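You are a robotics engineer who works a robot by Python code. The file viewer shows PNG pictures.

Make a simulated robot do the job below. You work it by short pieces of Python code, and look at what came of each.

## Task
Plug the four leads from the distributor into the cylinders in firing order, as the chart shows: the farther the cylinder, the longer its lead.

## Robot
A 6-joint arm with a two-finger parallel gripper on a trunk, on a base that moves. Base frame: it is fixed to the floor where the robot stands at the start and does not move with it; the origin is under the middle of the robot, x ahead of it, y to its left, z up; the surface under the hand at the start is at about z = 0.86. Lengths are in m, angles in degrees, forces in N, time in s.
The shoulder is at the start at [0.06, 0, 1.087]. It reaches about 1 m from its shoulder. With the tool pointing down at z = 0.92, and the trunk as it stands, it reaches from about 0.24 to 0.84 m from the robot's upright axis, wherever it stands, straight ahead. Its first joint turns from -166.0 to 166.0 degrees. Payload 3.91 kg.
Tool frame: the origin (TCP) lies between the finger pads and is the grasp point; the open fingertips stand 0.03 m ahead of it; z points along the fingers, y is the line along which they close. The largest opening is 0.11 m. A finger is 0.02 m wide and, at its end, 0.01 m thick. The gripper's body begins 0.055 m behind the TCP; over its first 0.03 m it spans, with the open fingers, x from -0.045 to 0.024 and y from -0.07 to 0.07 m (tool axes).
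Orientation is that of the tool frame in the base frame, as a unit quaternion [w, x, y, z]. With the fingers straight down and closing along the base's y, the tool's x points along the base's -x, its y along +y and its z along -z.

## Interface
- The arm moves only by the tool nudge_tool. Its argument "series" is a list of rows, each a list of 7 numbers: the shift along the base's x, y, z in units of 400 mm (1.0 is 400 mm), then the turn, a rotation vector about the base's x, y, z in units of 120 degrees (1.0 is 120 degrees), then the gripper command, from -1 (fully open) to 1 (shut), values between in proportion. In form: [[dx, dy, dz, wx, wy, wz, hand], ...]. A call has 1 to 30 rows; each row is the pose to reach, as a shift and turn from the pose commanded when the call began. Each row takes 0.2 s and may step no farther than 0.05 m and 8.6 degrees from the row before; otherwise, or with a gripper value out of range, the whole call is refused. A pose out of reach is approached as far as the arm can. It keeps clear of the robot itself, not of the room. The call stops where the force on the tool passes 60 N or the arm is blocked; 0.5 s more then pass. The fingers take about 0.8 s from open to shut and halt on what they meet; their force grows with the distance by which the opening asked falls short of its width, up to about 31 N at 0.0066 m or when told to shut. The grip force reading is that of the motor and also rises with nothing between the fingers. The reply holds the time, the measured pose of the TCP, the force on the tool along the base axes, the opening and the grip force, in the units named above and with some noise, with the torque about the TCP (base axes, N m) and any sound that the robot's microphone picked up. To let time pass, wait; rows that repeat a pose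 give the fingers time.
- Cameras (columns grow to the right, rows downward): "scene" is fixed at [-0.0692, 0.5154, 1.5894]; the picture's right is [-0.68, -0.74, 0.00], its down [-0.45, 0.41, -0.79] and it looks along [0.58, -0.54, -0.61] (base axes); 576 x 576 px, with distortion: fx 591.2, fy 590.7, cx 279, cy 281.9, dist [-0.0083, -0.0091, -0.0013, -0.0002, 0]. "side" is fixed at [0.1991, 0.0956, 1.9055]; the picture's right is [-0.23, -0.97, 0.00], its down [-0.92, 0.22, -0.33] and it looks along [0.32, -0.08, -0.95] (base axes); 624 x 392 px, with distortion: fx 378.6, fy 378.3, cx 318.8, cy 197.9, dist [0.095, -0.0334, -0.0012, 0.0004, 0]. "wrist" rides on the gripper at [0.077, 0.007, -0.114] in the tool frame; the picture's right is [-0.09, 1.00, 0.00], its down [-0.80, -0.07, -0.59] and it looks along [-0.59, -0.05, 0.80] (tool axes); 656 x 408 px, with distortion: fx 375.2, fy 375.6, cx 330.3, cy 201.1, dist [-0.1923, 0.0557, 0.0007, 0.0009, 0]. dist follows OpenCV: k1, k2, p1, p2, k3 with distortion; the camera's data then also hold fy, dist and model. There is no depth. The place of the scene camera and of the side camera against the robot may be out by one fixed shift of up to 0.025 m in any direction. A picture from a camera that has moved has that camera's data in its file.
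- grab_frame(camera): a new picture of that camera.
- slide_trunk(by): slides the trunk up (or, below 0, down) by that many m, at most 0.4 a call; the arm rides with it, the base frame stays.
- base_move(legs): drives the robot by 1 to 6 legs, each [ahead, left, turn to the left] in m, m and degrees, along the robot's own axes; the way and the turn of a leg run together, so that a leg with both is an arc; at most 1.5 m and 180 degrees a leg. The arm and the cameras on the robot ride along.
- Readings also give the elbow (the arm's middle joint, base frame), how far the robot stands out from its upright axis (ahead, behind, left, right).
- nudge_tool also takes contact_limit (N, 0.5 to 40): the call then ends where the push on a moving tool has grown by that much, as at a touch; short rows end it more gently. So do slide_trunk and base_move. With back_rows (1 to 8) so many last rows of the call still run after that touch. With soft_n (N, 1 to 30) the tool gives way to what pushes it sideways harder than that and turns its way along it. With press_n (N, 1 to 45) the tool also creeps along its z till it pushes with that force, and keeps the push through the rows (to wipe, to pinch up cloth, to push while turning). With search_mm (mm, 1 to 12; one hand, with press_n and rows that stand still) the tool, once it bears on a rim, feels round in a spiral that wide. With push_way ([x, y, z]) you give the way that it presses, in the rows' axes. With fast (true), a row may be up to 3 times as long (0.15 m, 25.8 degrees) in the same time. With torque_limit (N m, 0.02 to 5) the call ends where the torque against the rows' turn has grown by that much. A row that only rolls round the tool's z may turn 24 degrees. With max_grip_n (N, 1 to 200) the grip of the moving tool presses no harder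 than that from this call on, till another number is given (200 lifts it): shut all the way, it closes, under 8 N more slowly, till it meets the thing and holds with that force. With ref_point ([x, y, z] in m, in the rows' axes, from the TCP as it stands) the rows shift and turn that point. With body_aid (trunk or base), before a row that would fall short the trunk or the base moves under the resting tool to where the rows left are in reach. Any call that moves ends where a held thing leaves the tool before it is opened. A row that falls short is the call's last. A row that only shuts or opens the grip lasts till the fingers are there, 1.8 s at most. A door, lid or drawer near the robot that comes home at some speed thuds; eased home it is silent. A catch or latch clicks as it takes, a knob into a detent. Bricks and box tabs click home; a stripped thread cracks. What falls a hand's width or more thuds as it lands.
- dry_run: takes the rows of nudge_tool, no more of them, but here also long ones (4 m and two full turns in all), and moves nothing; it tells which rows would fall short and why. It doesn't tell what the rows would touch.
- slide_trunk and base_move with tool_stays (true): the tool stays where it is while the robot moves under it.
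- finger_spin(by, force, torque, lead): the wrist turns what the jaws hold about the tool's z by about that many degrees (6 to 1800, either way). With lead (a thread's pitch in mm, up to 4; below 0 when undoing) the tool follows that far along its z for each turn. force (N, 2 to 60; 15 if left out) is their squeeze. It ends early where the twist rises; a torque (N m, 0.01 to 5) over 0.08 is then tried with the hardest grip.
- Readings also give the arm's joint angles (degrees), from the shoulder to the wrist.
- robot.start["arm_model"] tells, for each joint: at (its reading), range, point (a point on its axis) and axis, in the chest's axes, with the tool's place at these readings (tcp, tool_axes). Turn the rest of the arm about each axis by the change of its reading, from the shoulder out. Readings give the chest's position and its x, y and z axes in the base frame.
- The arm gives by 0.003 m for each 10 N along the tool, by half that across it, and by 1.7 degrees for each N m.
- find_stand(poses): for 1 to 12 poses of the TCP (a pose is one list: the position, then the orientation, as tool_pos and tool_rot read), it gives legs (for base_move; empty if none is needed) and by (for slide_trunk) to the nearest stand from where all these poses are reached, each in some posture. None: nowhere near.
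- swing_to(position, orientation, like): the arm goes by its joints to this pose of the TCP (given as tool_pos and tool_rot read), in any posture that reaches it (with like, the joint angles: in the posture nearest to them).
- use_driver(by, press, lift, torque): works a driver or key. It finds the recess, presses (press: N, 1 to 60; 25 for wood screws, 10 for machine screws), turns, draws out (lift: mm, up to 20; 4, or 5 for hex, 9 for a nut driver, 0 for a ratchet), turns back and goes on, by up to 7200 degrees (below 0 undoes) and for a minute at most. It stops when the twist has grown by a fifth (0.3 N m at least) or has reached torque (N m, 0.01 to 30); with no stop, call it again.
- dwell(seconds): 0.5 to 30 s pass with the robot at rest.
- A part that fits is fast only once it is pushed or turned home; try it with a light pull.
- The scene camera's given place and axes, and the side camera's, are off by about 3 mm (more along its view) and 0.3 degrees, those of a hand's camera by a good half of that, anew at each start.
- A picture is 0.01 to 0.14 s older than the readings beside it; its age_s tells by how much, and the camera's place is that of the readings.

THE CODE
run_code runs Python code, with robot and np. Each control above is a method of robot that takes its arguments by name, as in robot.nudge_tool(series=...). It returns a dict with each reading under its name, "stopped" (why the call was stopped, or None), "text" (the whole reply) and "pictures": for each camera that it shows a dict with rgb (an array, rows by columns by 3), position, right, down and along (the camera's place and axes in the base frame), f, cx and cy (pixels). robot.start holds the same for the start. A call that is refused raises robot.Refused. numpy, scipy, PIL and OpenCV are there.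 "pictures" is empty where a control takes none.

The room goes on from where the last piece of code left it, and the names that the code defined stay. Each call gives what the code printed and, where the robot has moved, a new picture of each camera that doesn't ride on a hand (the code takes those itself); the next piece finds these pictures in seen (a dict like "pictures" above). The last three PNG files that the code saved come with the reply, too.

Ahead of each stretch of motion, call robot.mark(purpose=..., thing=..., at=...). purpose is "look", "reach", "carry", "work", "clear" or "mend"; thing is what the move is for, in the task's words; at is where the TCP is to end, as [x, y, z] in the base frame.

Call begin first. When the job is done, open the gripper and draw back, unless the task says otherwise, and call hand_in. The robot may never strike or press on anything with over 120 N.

Request:
begin()

```text
The code runs in /workdir/runs/start0.
time: 0.0
tool_pos: [0.3015, -0.2244, 1.2268]
tool_rot: [-0.001, 0.0, 1.0, 0.0]
contact_force: [-0.3, -1.1, 0.9]
ft_torque: [0.02, 0.03, 0.01]
finger_gap: 0.1098
gripper_force: 0.0
joint angles: [31.5, 2.5, 0.0, 93.4, 0.0, 84.1, -31.5]
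elbow: [0.0332, 0.0148, 1.5175]
trunk travel left (down, up): [-0.502, 0.038]
robot x, y, heading: [0.0012, -0.0012, 0.1]
stands out: [0.381, 0.28, 0.28, 0.294]
chest position: [0.0001, -0.0011, 1.0863]
chest axes: [[1.0, 0.0, 0.0], [0.0, 1.0, 0.0004], [0.0, -0.0004, 1.0]]
at 0 s; pictures: scene, side
```

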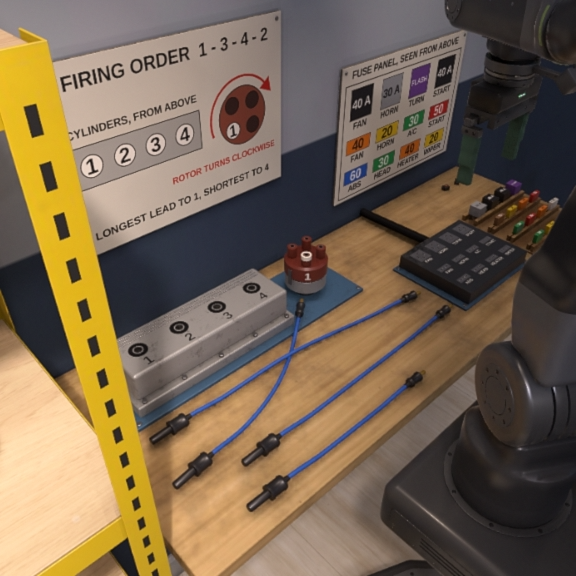

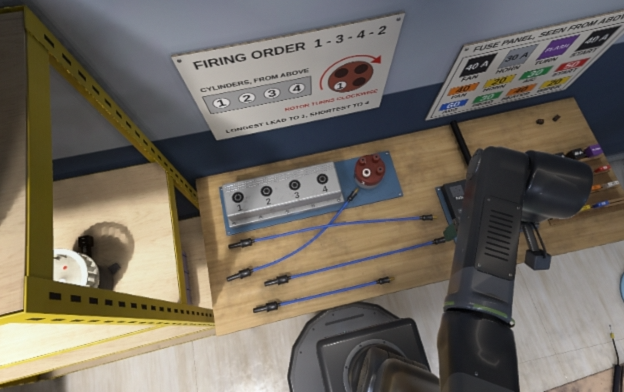

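```python
import cv2, pickle
from PIL import Image
S=robot.start
print(S.keys())
print({k:v for k,v in S.items() if k not in('pictures',)})
P=S['pictures']
for k in P: print(k,{a:b for a,b in P[k].items() if a!='rgb'})
def save(name,rgb,box=None,s=1):
    im=Image.fromarray(rgb)
    if box: im=im.crop(box)
    if s!=1: im=im.resize((int(im.width*s),int(im.height*s)),Image.BICUBIC)
    im.save(name)
w=robot.grab_frame(camera='wrist')
print(w['text'])
W0=w['pictures']['wrist']
print({a:b for a,b in W0.items() if a!='rgb'})
save('w0.png',W0['rgb'],s=2)
save('sc.png',P['scene']['rgb'],(100,200,480,540),3)
save('sd.png',P['side']['rgb'],(190,130,480,340),4)
```

```text
dict_keys(['stopped', 'text', 'time', 'tool_pos', 'tool_rot', 'contact_force', 'ft_torque', 'finger_gap', 'gripper_force', 'joint angles', 'elbow', 'trunk travel left (down, up)', 'robot x, y, heading', 'stands out', 'chest position', 'chest axes', 'pictures', 'arm_model'])
{'stopped': None, 'text': 'time: 0.0\ntool_pos: [0.3015, -0.2244, 1.2268]\ntool_rot: [-0.001, 0.0, 1.0, 0.0]\ncontact_force: [-0.3, -1.1, 0.9]\nft_torque: [0.02, 0.03, 0.01]\nfinger_gap: 0.1098\ngripper_force: 0.0\njoint angles: [31.5, 2.5, 0.0, 93.4, 0.0, 84.1, -31.5]\nelbow: [0.0332, 0.0148, 1.5175]\ntrunk travel left (down, up): [-0.502, 0.038]\nrobot x, y, heading: [0.0012, -0.0012, 0.1]\nstands out: [0.381, 0.28, 0.28, 0.294]\nchest position: [0.0001, -0.0011, 1.0863]\nchest axes: [[1.0, 0.0, 0.0], [0.0, 1.0, 0.0004], [0.0, -0.0004, 1.0]]', 'time': 0.0, 'tool_pos': [0.3015, -0.2244, 1.2268], 'tool_rot': [-0.001, 0.0, 1.0, 0.0], 'contact_force': [-0.3, -1.1, 0.9], 'ft_torque': [0.02, 0.03, 0.01], 'finger_gap': 0.1098, 'gripper_force': 0.0, 'joint angles': [31.5, 2.5, 0.0, 93.4, 0.0, 84.1, -31.5], 'elbow': [0.0332, 0.0148, 1.5175], 'trunk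 travel left (down, up)': [-0.502, 0.038], 'robot x, y, heading': [0.0012, -0.0012, 0.1], 'stands out': [0.381, 0.28, 0.28, 0.294], 'chest position': [0.0001, -0.0011, 1.0863], 'chest axes': [[1.0, 0.0, 0.0], [0.0, 1.0, 0.0004], [0.0, -0.0004, 1.0]], 'arm_model': {'at': [31.54, 2.52, 0.0, 93.39, -0.01, 84.09, -31.54], 'range': [[-164.0, 164.0], [-84.0, 118.0], [0.0, 0.0], [2.0, 152.0], [-164.0, 164.0], [-115.0, 115.0], [-172.0, 172.0]], 'point': [[0.06, 0.0004, -0.1799], [0.06, 0.0004, 0.0001], [0.0648, -0.0025, 0.129], [0.0336, 0.0169, 0.4319], [0.1268, -0.0404, 0.3703], [0.3003, -0.2233, 0.3452], [0.3003, -0.2233, 0.2752]], 'axis': [[0.0, -0.0004, -1.0], [0.5232, 0.8522, -0.0004], [0.0, 0.0, 0.0], [0.5232, 0.8522, -0.0004], [0.8477, -0.5204, -0.1027], [0.5231, 0.8522, -0.0005], [0.0, -0.0005, -1.0]], 'slides': [False, False, False, False, False, False, False], 'tcp': [0.3003, -0.2234, 0.1402], 'tool_axes': [[-1.0, 0.0001, 0.0], [0.0001, 1.0, -0.0005], [0.0, -0.0005, -1.0]]}}
scene {'position': array([-0.0692,  0.5154,  1.5894]), 'right': array([-0.677, -0.736,  0.   ]), 'down': array([-0.4479,  0.412 , -0.7935]), 'along': array([ 0.584 , -0.5372, -0.6086]), 'f': 591.2, 'cx': 279.0, 'cy': 281.9, 'fy': 590.7, 'dist': array([-0.0083, -0.0091, -0.0013, -0.0002,  0.    ]), 'model': 'radial', 'age_s': 0.07}
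wrist {'position': array([ 0.2222, -0.2182,  1.3395]), 'right': array([8.95e-02, 9.96e-01, 6.00e-04]), 'down': array([ 0.8005, -0.0723,  0.595 ]), 'along': array([ 0.5926, -0.0527, -0.8037]), 'f': 375.2, 'cx': 330.3, 'cy': 201.1, 'fy': 375.6, 'dist': array([-0.1923,  0.0557,  0.0007,  0.0009,  0.    ]), 'model': 'radial', 'age_s': 0.072}
side {'position': array([0.1991, 0.0956, 1.9055]), 'right': array([-0.234 , -0.9722,  0.    ]), 'down': array([-0.9188,  0.2212, -0.3269]), 'along': array([ 0.3178, -0.0765, -0.9451]), 'f': 378.6, 'cx': 318.8, 'cy': 197.9, 'fy': 378.3, 'dist': array([ 0.095 , -0.0334, -0.0012,  0.0004,  0.    ]), 'model': 'radial', 'age_s': 0.091}
taken
{'position': array([ 0.2222, -0.2182,  1.3395]), 'right': array([8.95e-02, 9.96e-01, 6.00e-04]), 'down': array([ 0.8005, -0.0723,  0.595 ]), 'along': array([ 0.5926, -0.0527, -0.8037]), 'f': 375.2, 'cx': 330.3, 'cy': 201.1, 'fy': 375.6, 'dist': array([-0.1923,  0.0557,  0.0007,  0.0009,  0.    ]), 'model': 'radial', 'age_s': 0.072}
at 0 s; pictures: w0.png, sc.png, sd.png
```

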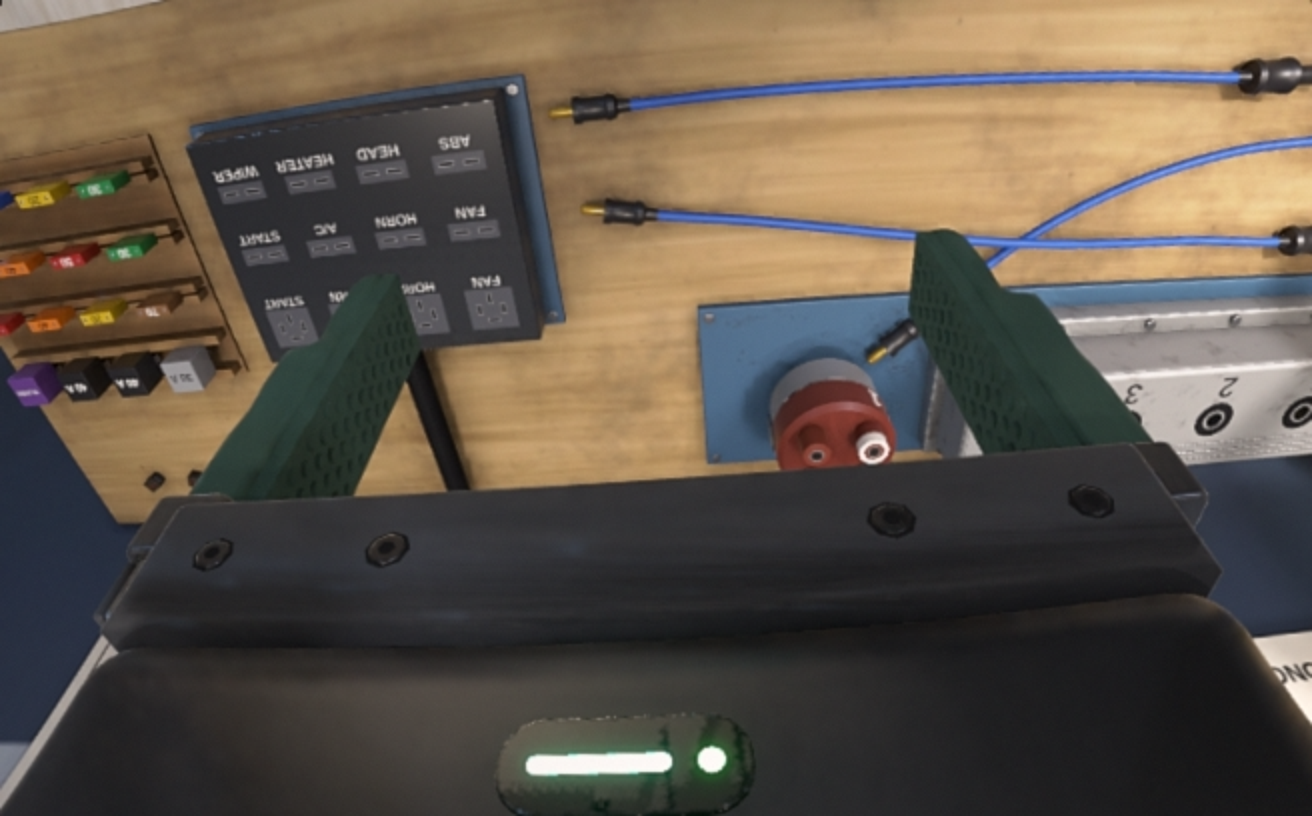

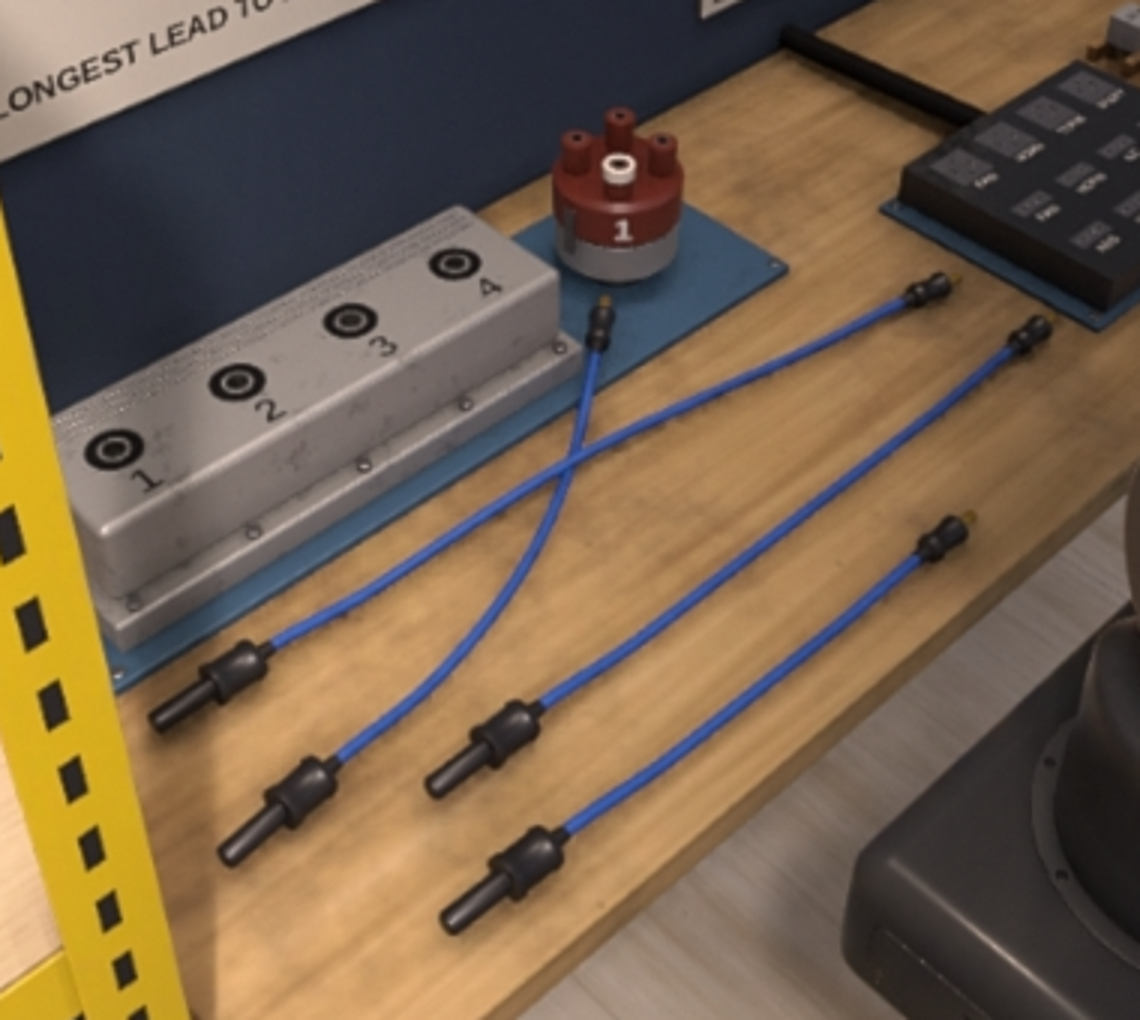

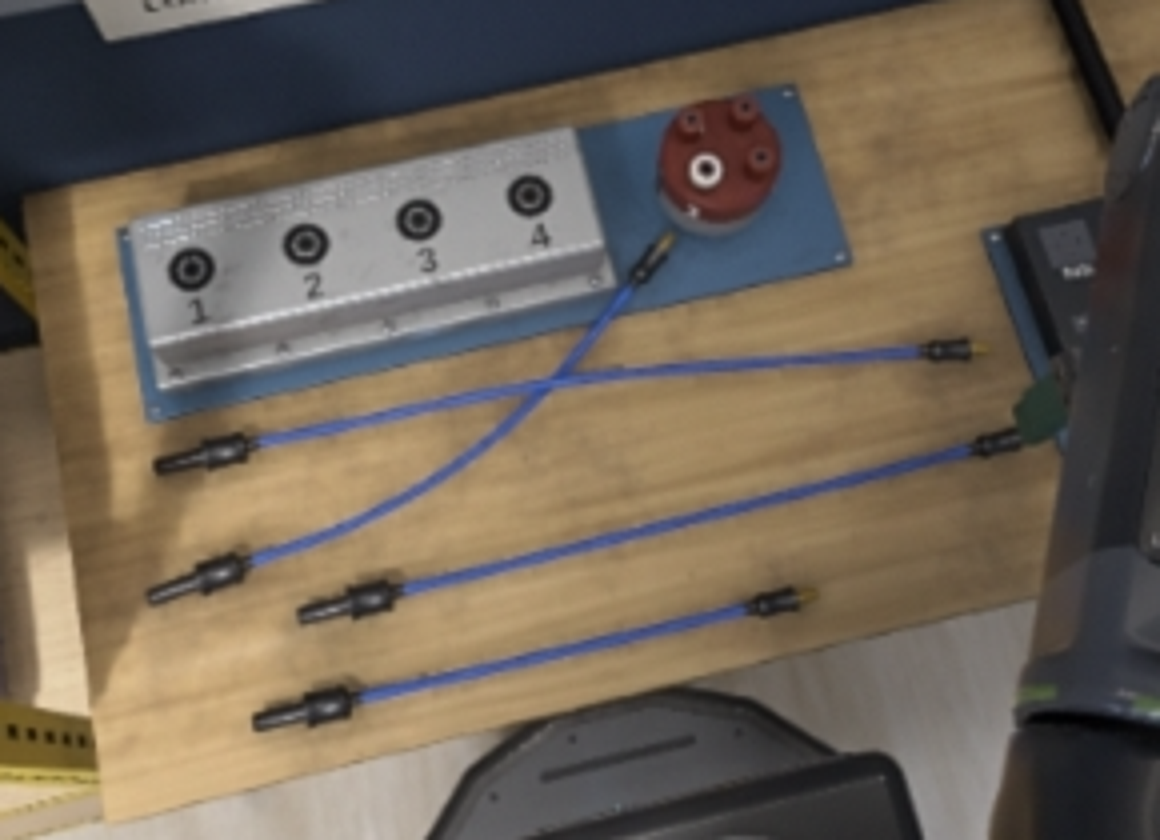

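```python
def avg(cam,n=8):
    fr=[robot.grab_frame(camera=cam)['pictures'][cam] for _ in range(n)]
    p=dict(fr[-1]); p['rgb']=np.mean([f['rgb'].astype(float) for f in fr],0).round().astype(np.uint8)
    for k in('position','right','down','along'): p[k]=np.mean([f[k] for f in fr],0)
    return p
SC0=avg('scene',12); SD0=avg('side',12); W0=avg('wrist',12)
def Kof(p): return np.array([[p['f'],0,p['cx']],[0,p['fy'],p['cy']],[0,0,1.]])
def Rof(p):
    R=np.array([p['right'],p['down'],p['along']],float); u,s,v=np.linalg.svd(R); return u@v
def ray(p,uv):
    n=cv2.undistortPointsIter(np.array([[uv]],float),Kof(p),np.array(p['dist'],float),None,None,(cv2.TERM_CRITERIA_COUNT|cv2.TERM_CRITERIA_EPS,100,1e-10))[0,0]
    d=Rof(p).T@np.array([n[0],n[1],1]); return np.array(p['position'],float),d/np.linalg.norm(d)
def proj(p,X):
    X=np.atleast_2d(np.array(X,float)); c=(X-p['position'])@Rof(p).T
    return cv2.projectPoints(c,np.zeros(3),np.zeros(3),Kof(p),np.array(p['dist'],float))[0][:,0]
def onz(p,uv,z):
    o,d=ray(p,uv); return o+d*(z-o[2])/d[2]
def tri(obs):
    A=np.zeros((3,3));b=np.zeros(3)
    for p,uv in obs:
        o,d=ray(p,uv);M=np.eye(3)-np.outer(d,d);A+=M;b+=M@o
    X=np.linalg.solve(A,b)
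    return X,[np.round(proj(p,X)[0]-uv,1) for p,uv in obs]
def zoom(name,p,box,s,pts=None,grid=10,gamma=1.0):
    from PIL import ImageDraw
    rgb=(255*(p['rgb']/255.)**gamma).astype(np.uint8)
    im=Image.fromarray(rgb).crop(box); im=im.resize((im.width*s,im.height*s),Image.BICUBIC)
    d=ImageDraw.Draw(im)
    if grid:
        for u in range((box[0]//grid+1)*grid,box[2],grid):
            x=(u-box[0]+.5)*s; d.line([(x,0),(x,8)],fill=(255,255,0)); d.text((x-8,9),str(u),fill=(255,255,0))
        for v in range((box[1]//grid+1)*grid,box[3],grid):
            y=(v-box[1]+.5)*s; d.line([(0,y),(8,y)],fill=(255,255,0)); d.text((10,y-5),str(v),fill=(255,255,0))
    if pts is not None:
        for u,v in pts:
            x=(u-box[0]+.5)*s;y=(v-box[1]+.5)*s; d.ellipse([x-1.5,y-1.5,x+1.5,y+1.5],fill=(0,255,0))
    im.save(name)
zoom('a.png',SC0,(50,0,300,260),4,grid=0)
zoom('b.png',SC0,(260,220,380,330),9)
zoom('c.png',SD0,(310,140,410,220),10)
```

```text
at 0 s; pictures: a.png, b.png, c.png
```

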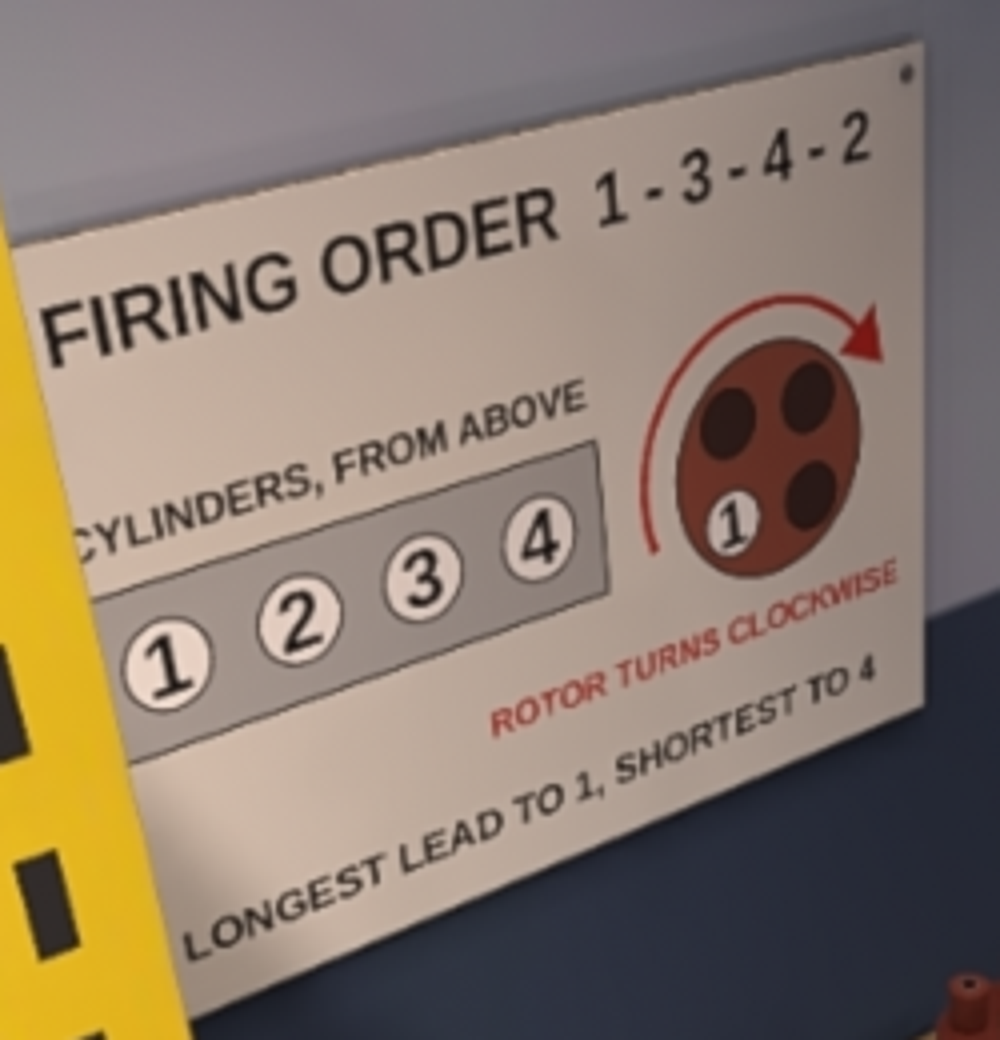

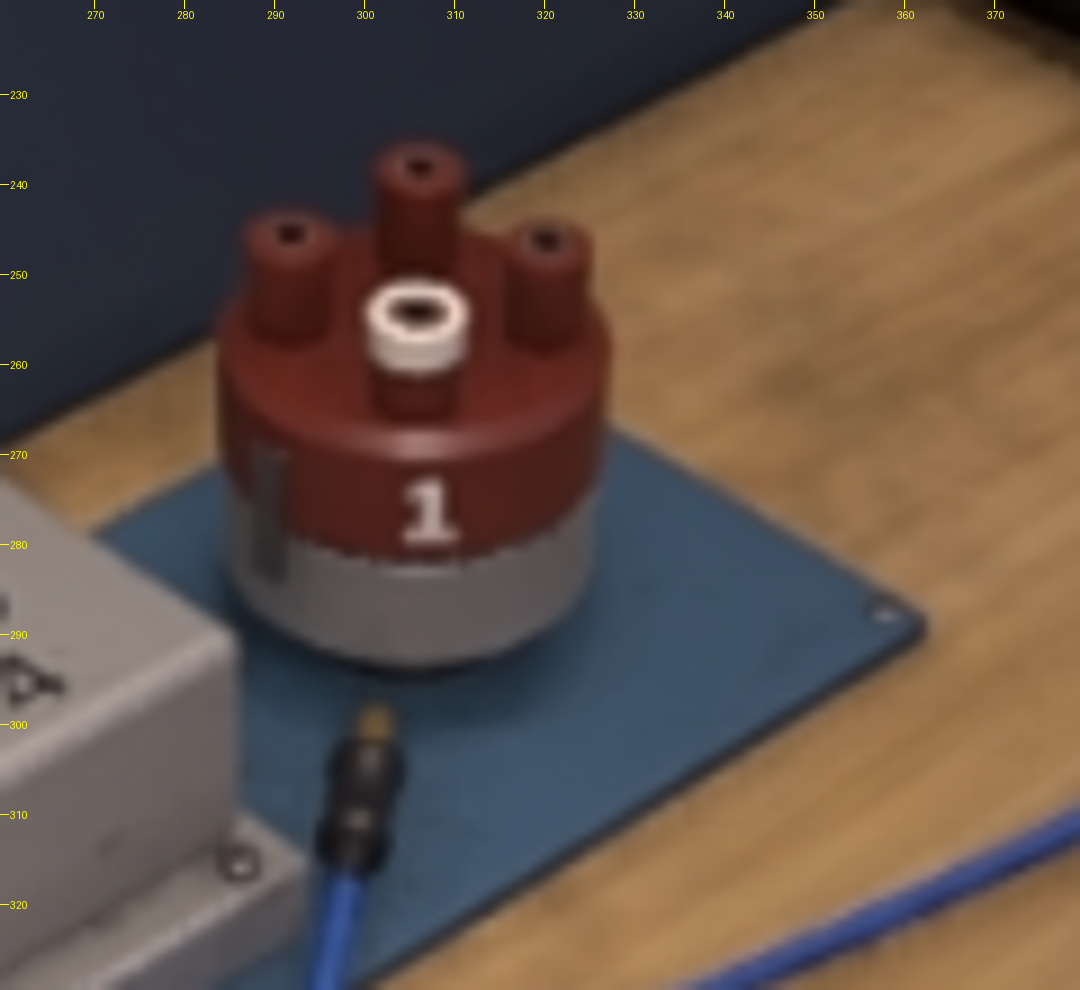

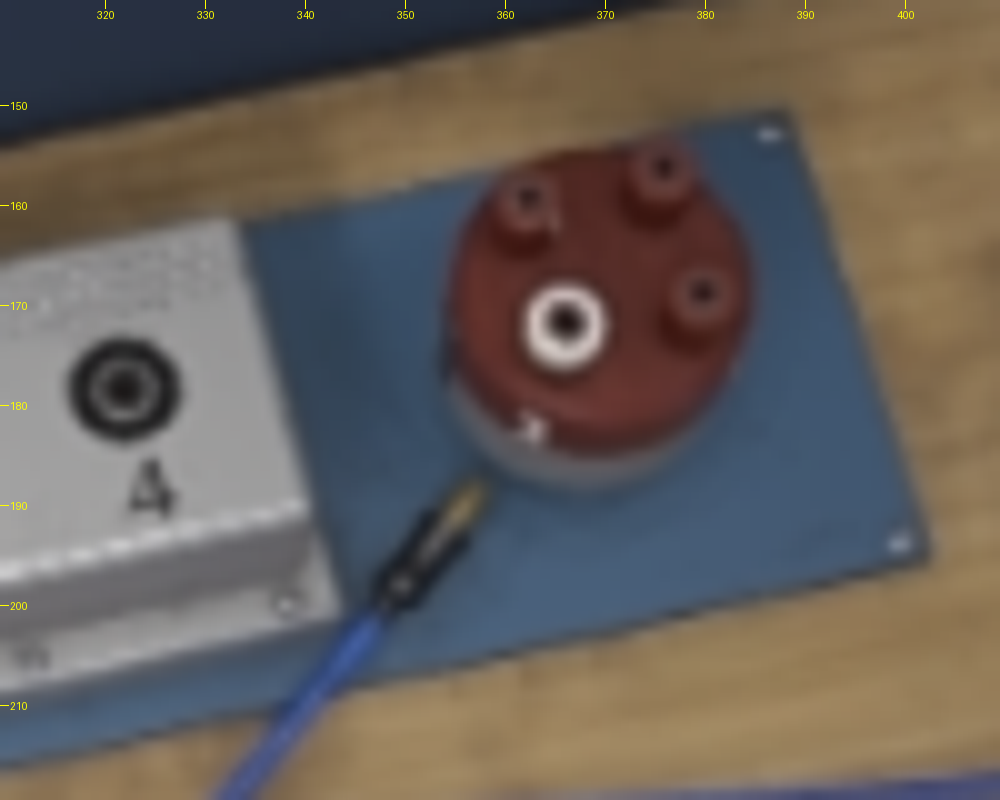

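```python
zoom('a.png',SC0,(110,260,300,440),6)
zoom('b.png',SD0,(210,150,350,240),8)
zoom('c.png',W0,(330,130,656,250),4)
```

```text
at 0 s; pictures: a.png, b.png, c.png
```

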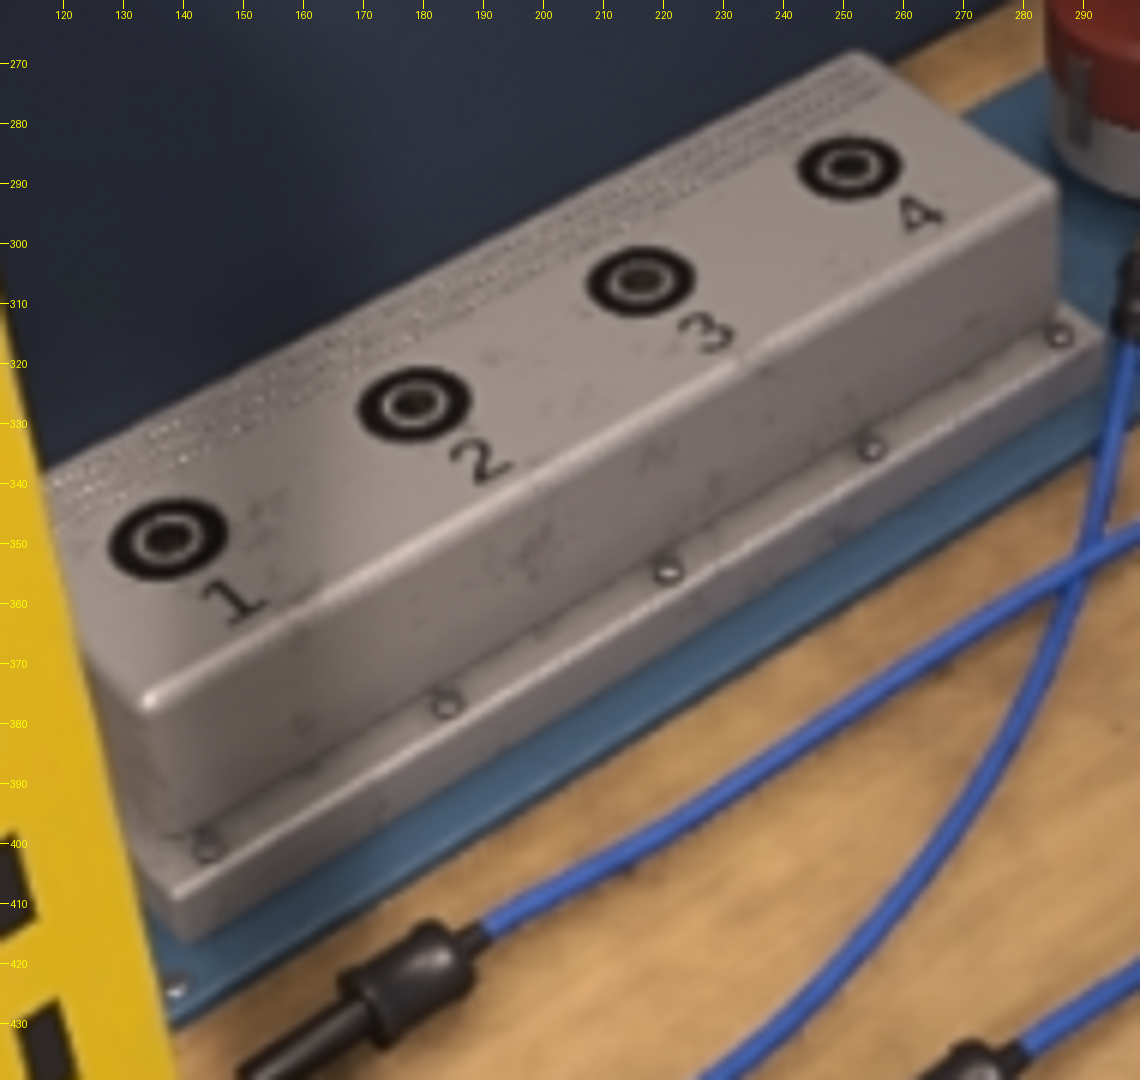

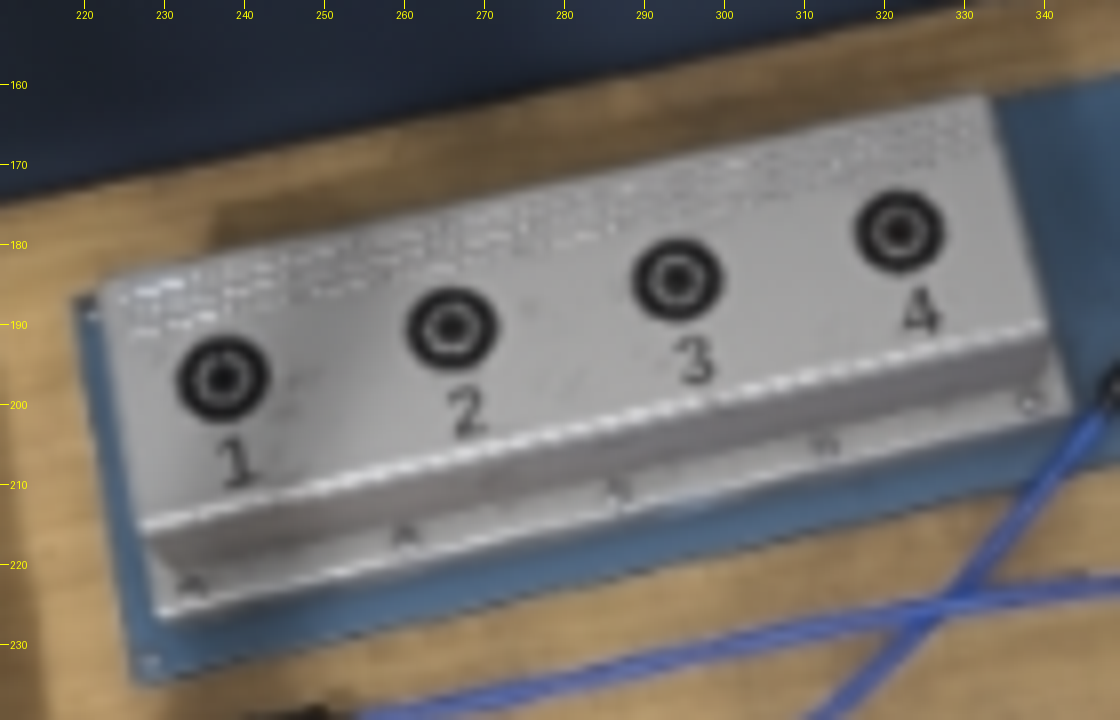

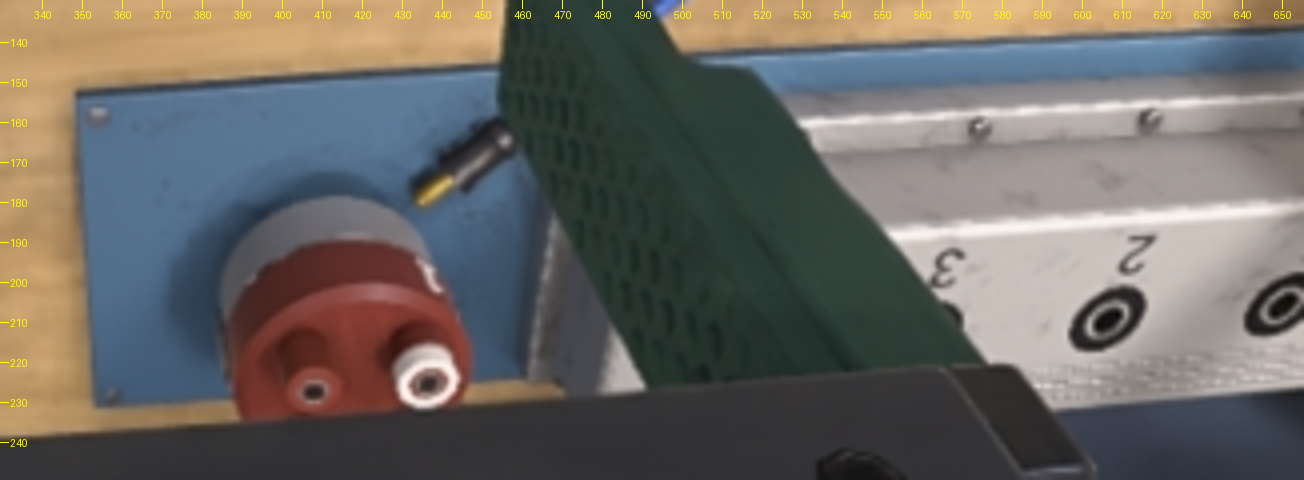

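```python
zoom('a.png',SC0,(135,400,305,520),7,gamma=0.7)
zoom('b.png',SD0,(218,228,308,322),11,gamma=0.7)
zoom('c.png',SC0,(380,275,470,400),8,gamma=0.7)
```

```text
at 0 s; pictures: a.png, b.png, c.png
```

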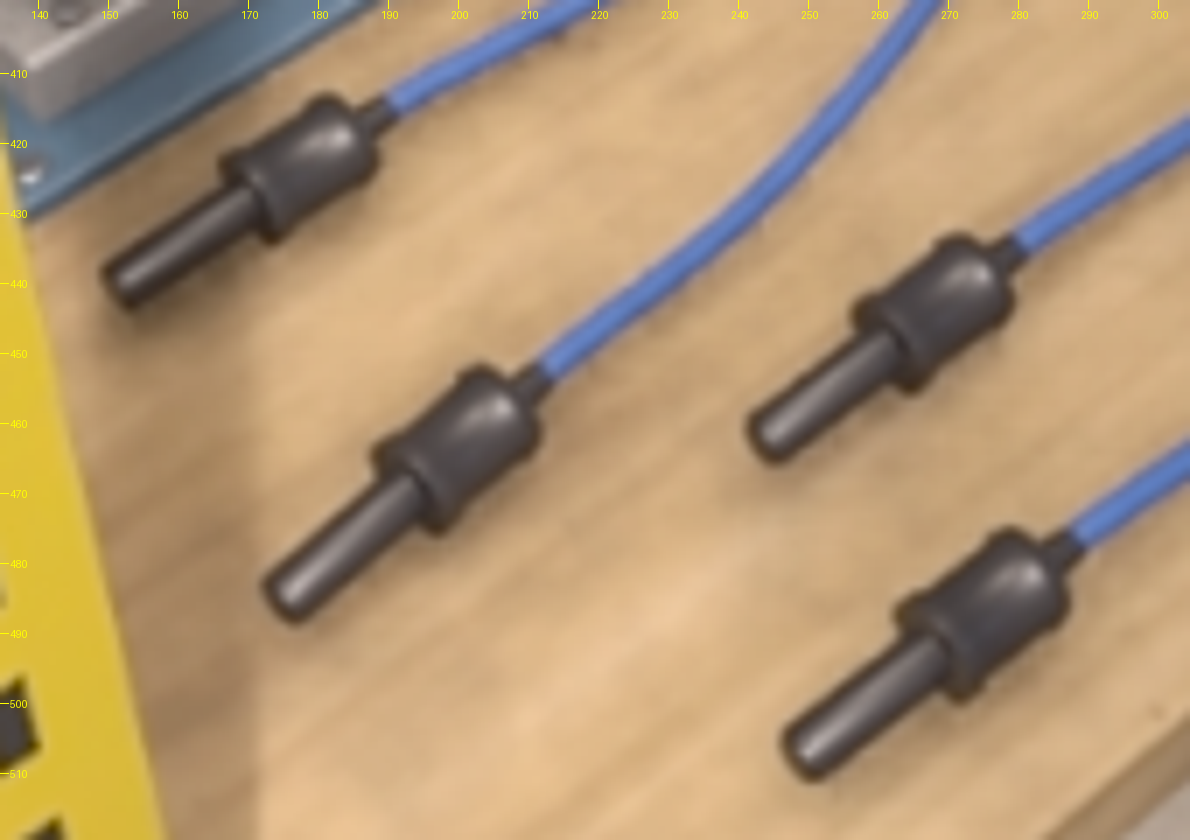

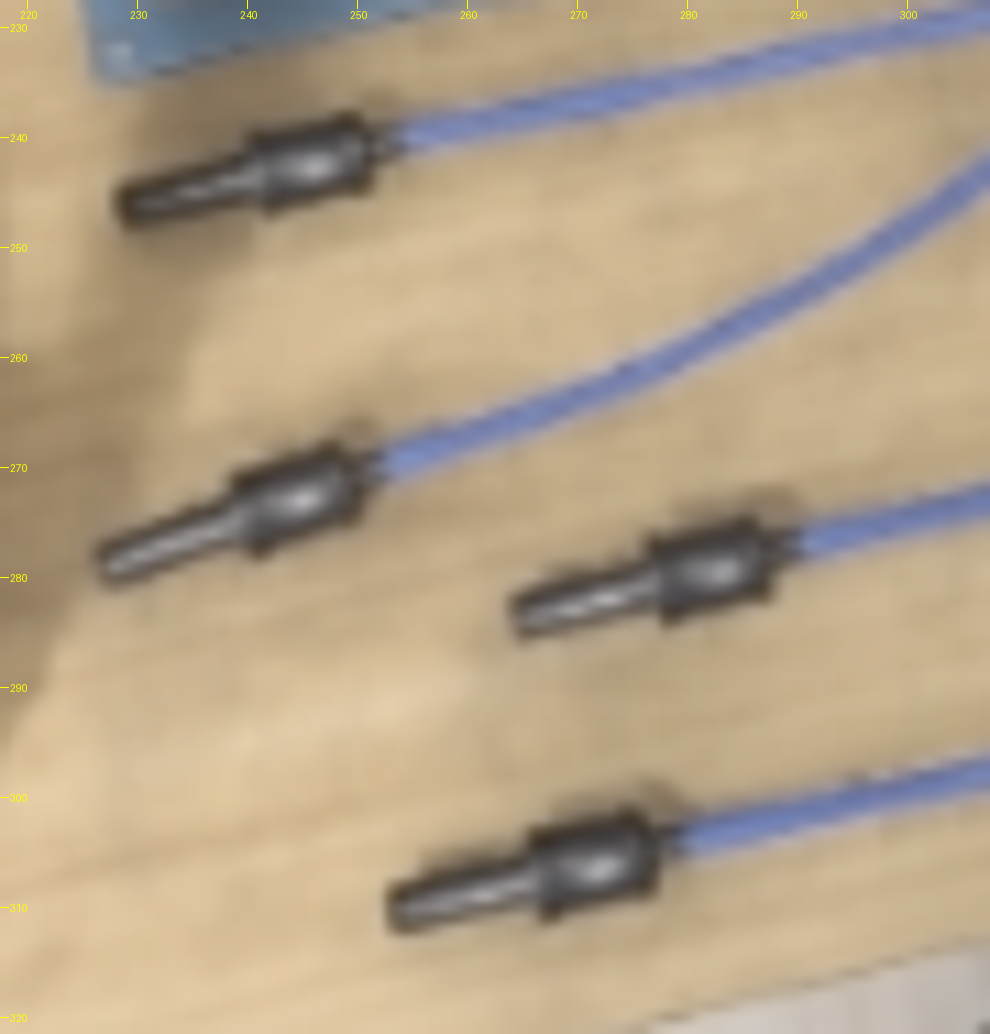

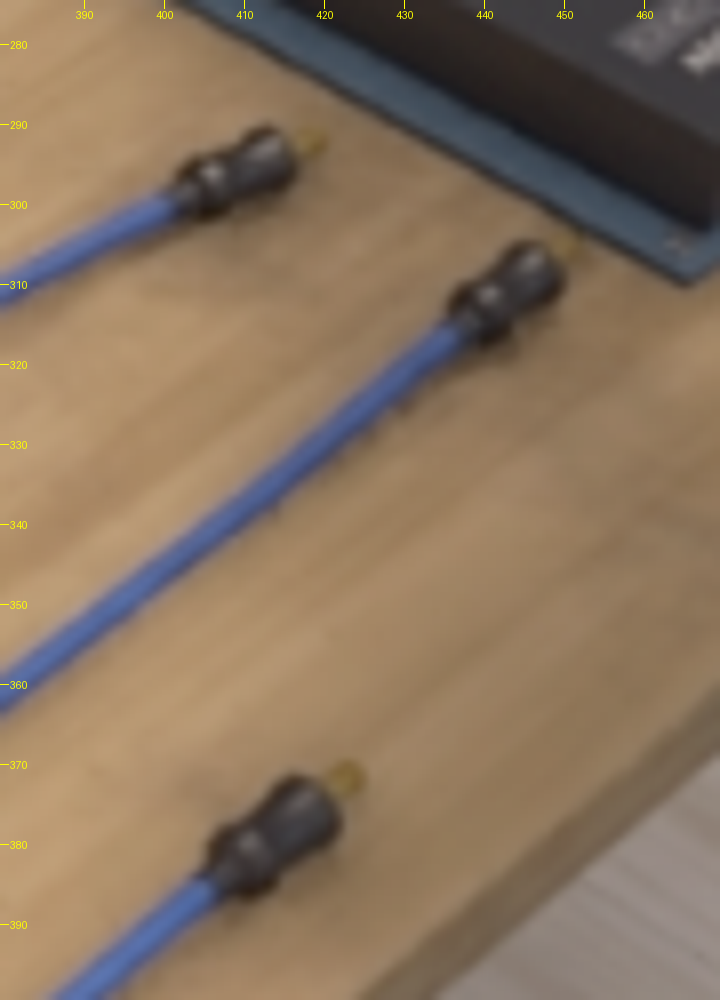

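```python
zoom('a.png',SD0,(365,180,465,295),9,gamma=0.8)
zoom('b.png',W0,(240,30,360,175),7,gamma=0.8)
zoom('c.png',W0,(540,20,656,140),8,gamma=0.8)
```

```text
at 0 s; pictures: a.png, b.png, c.png
```

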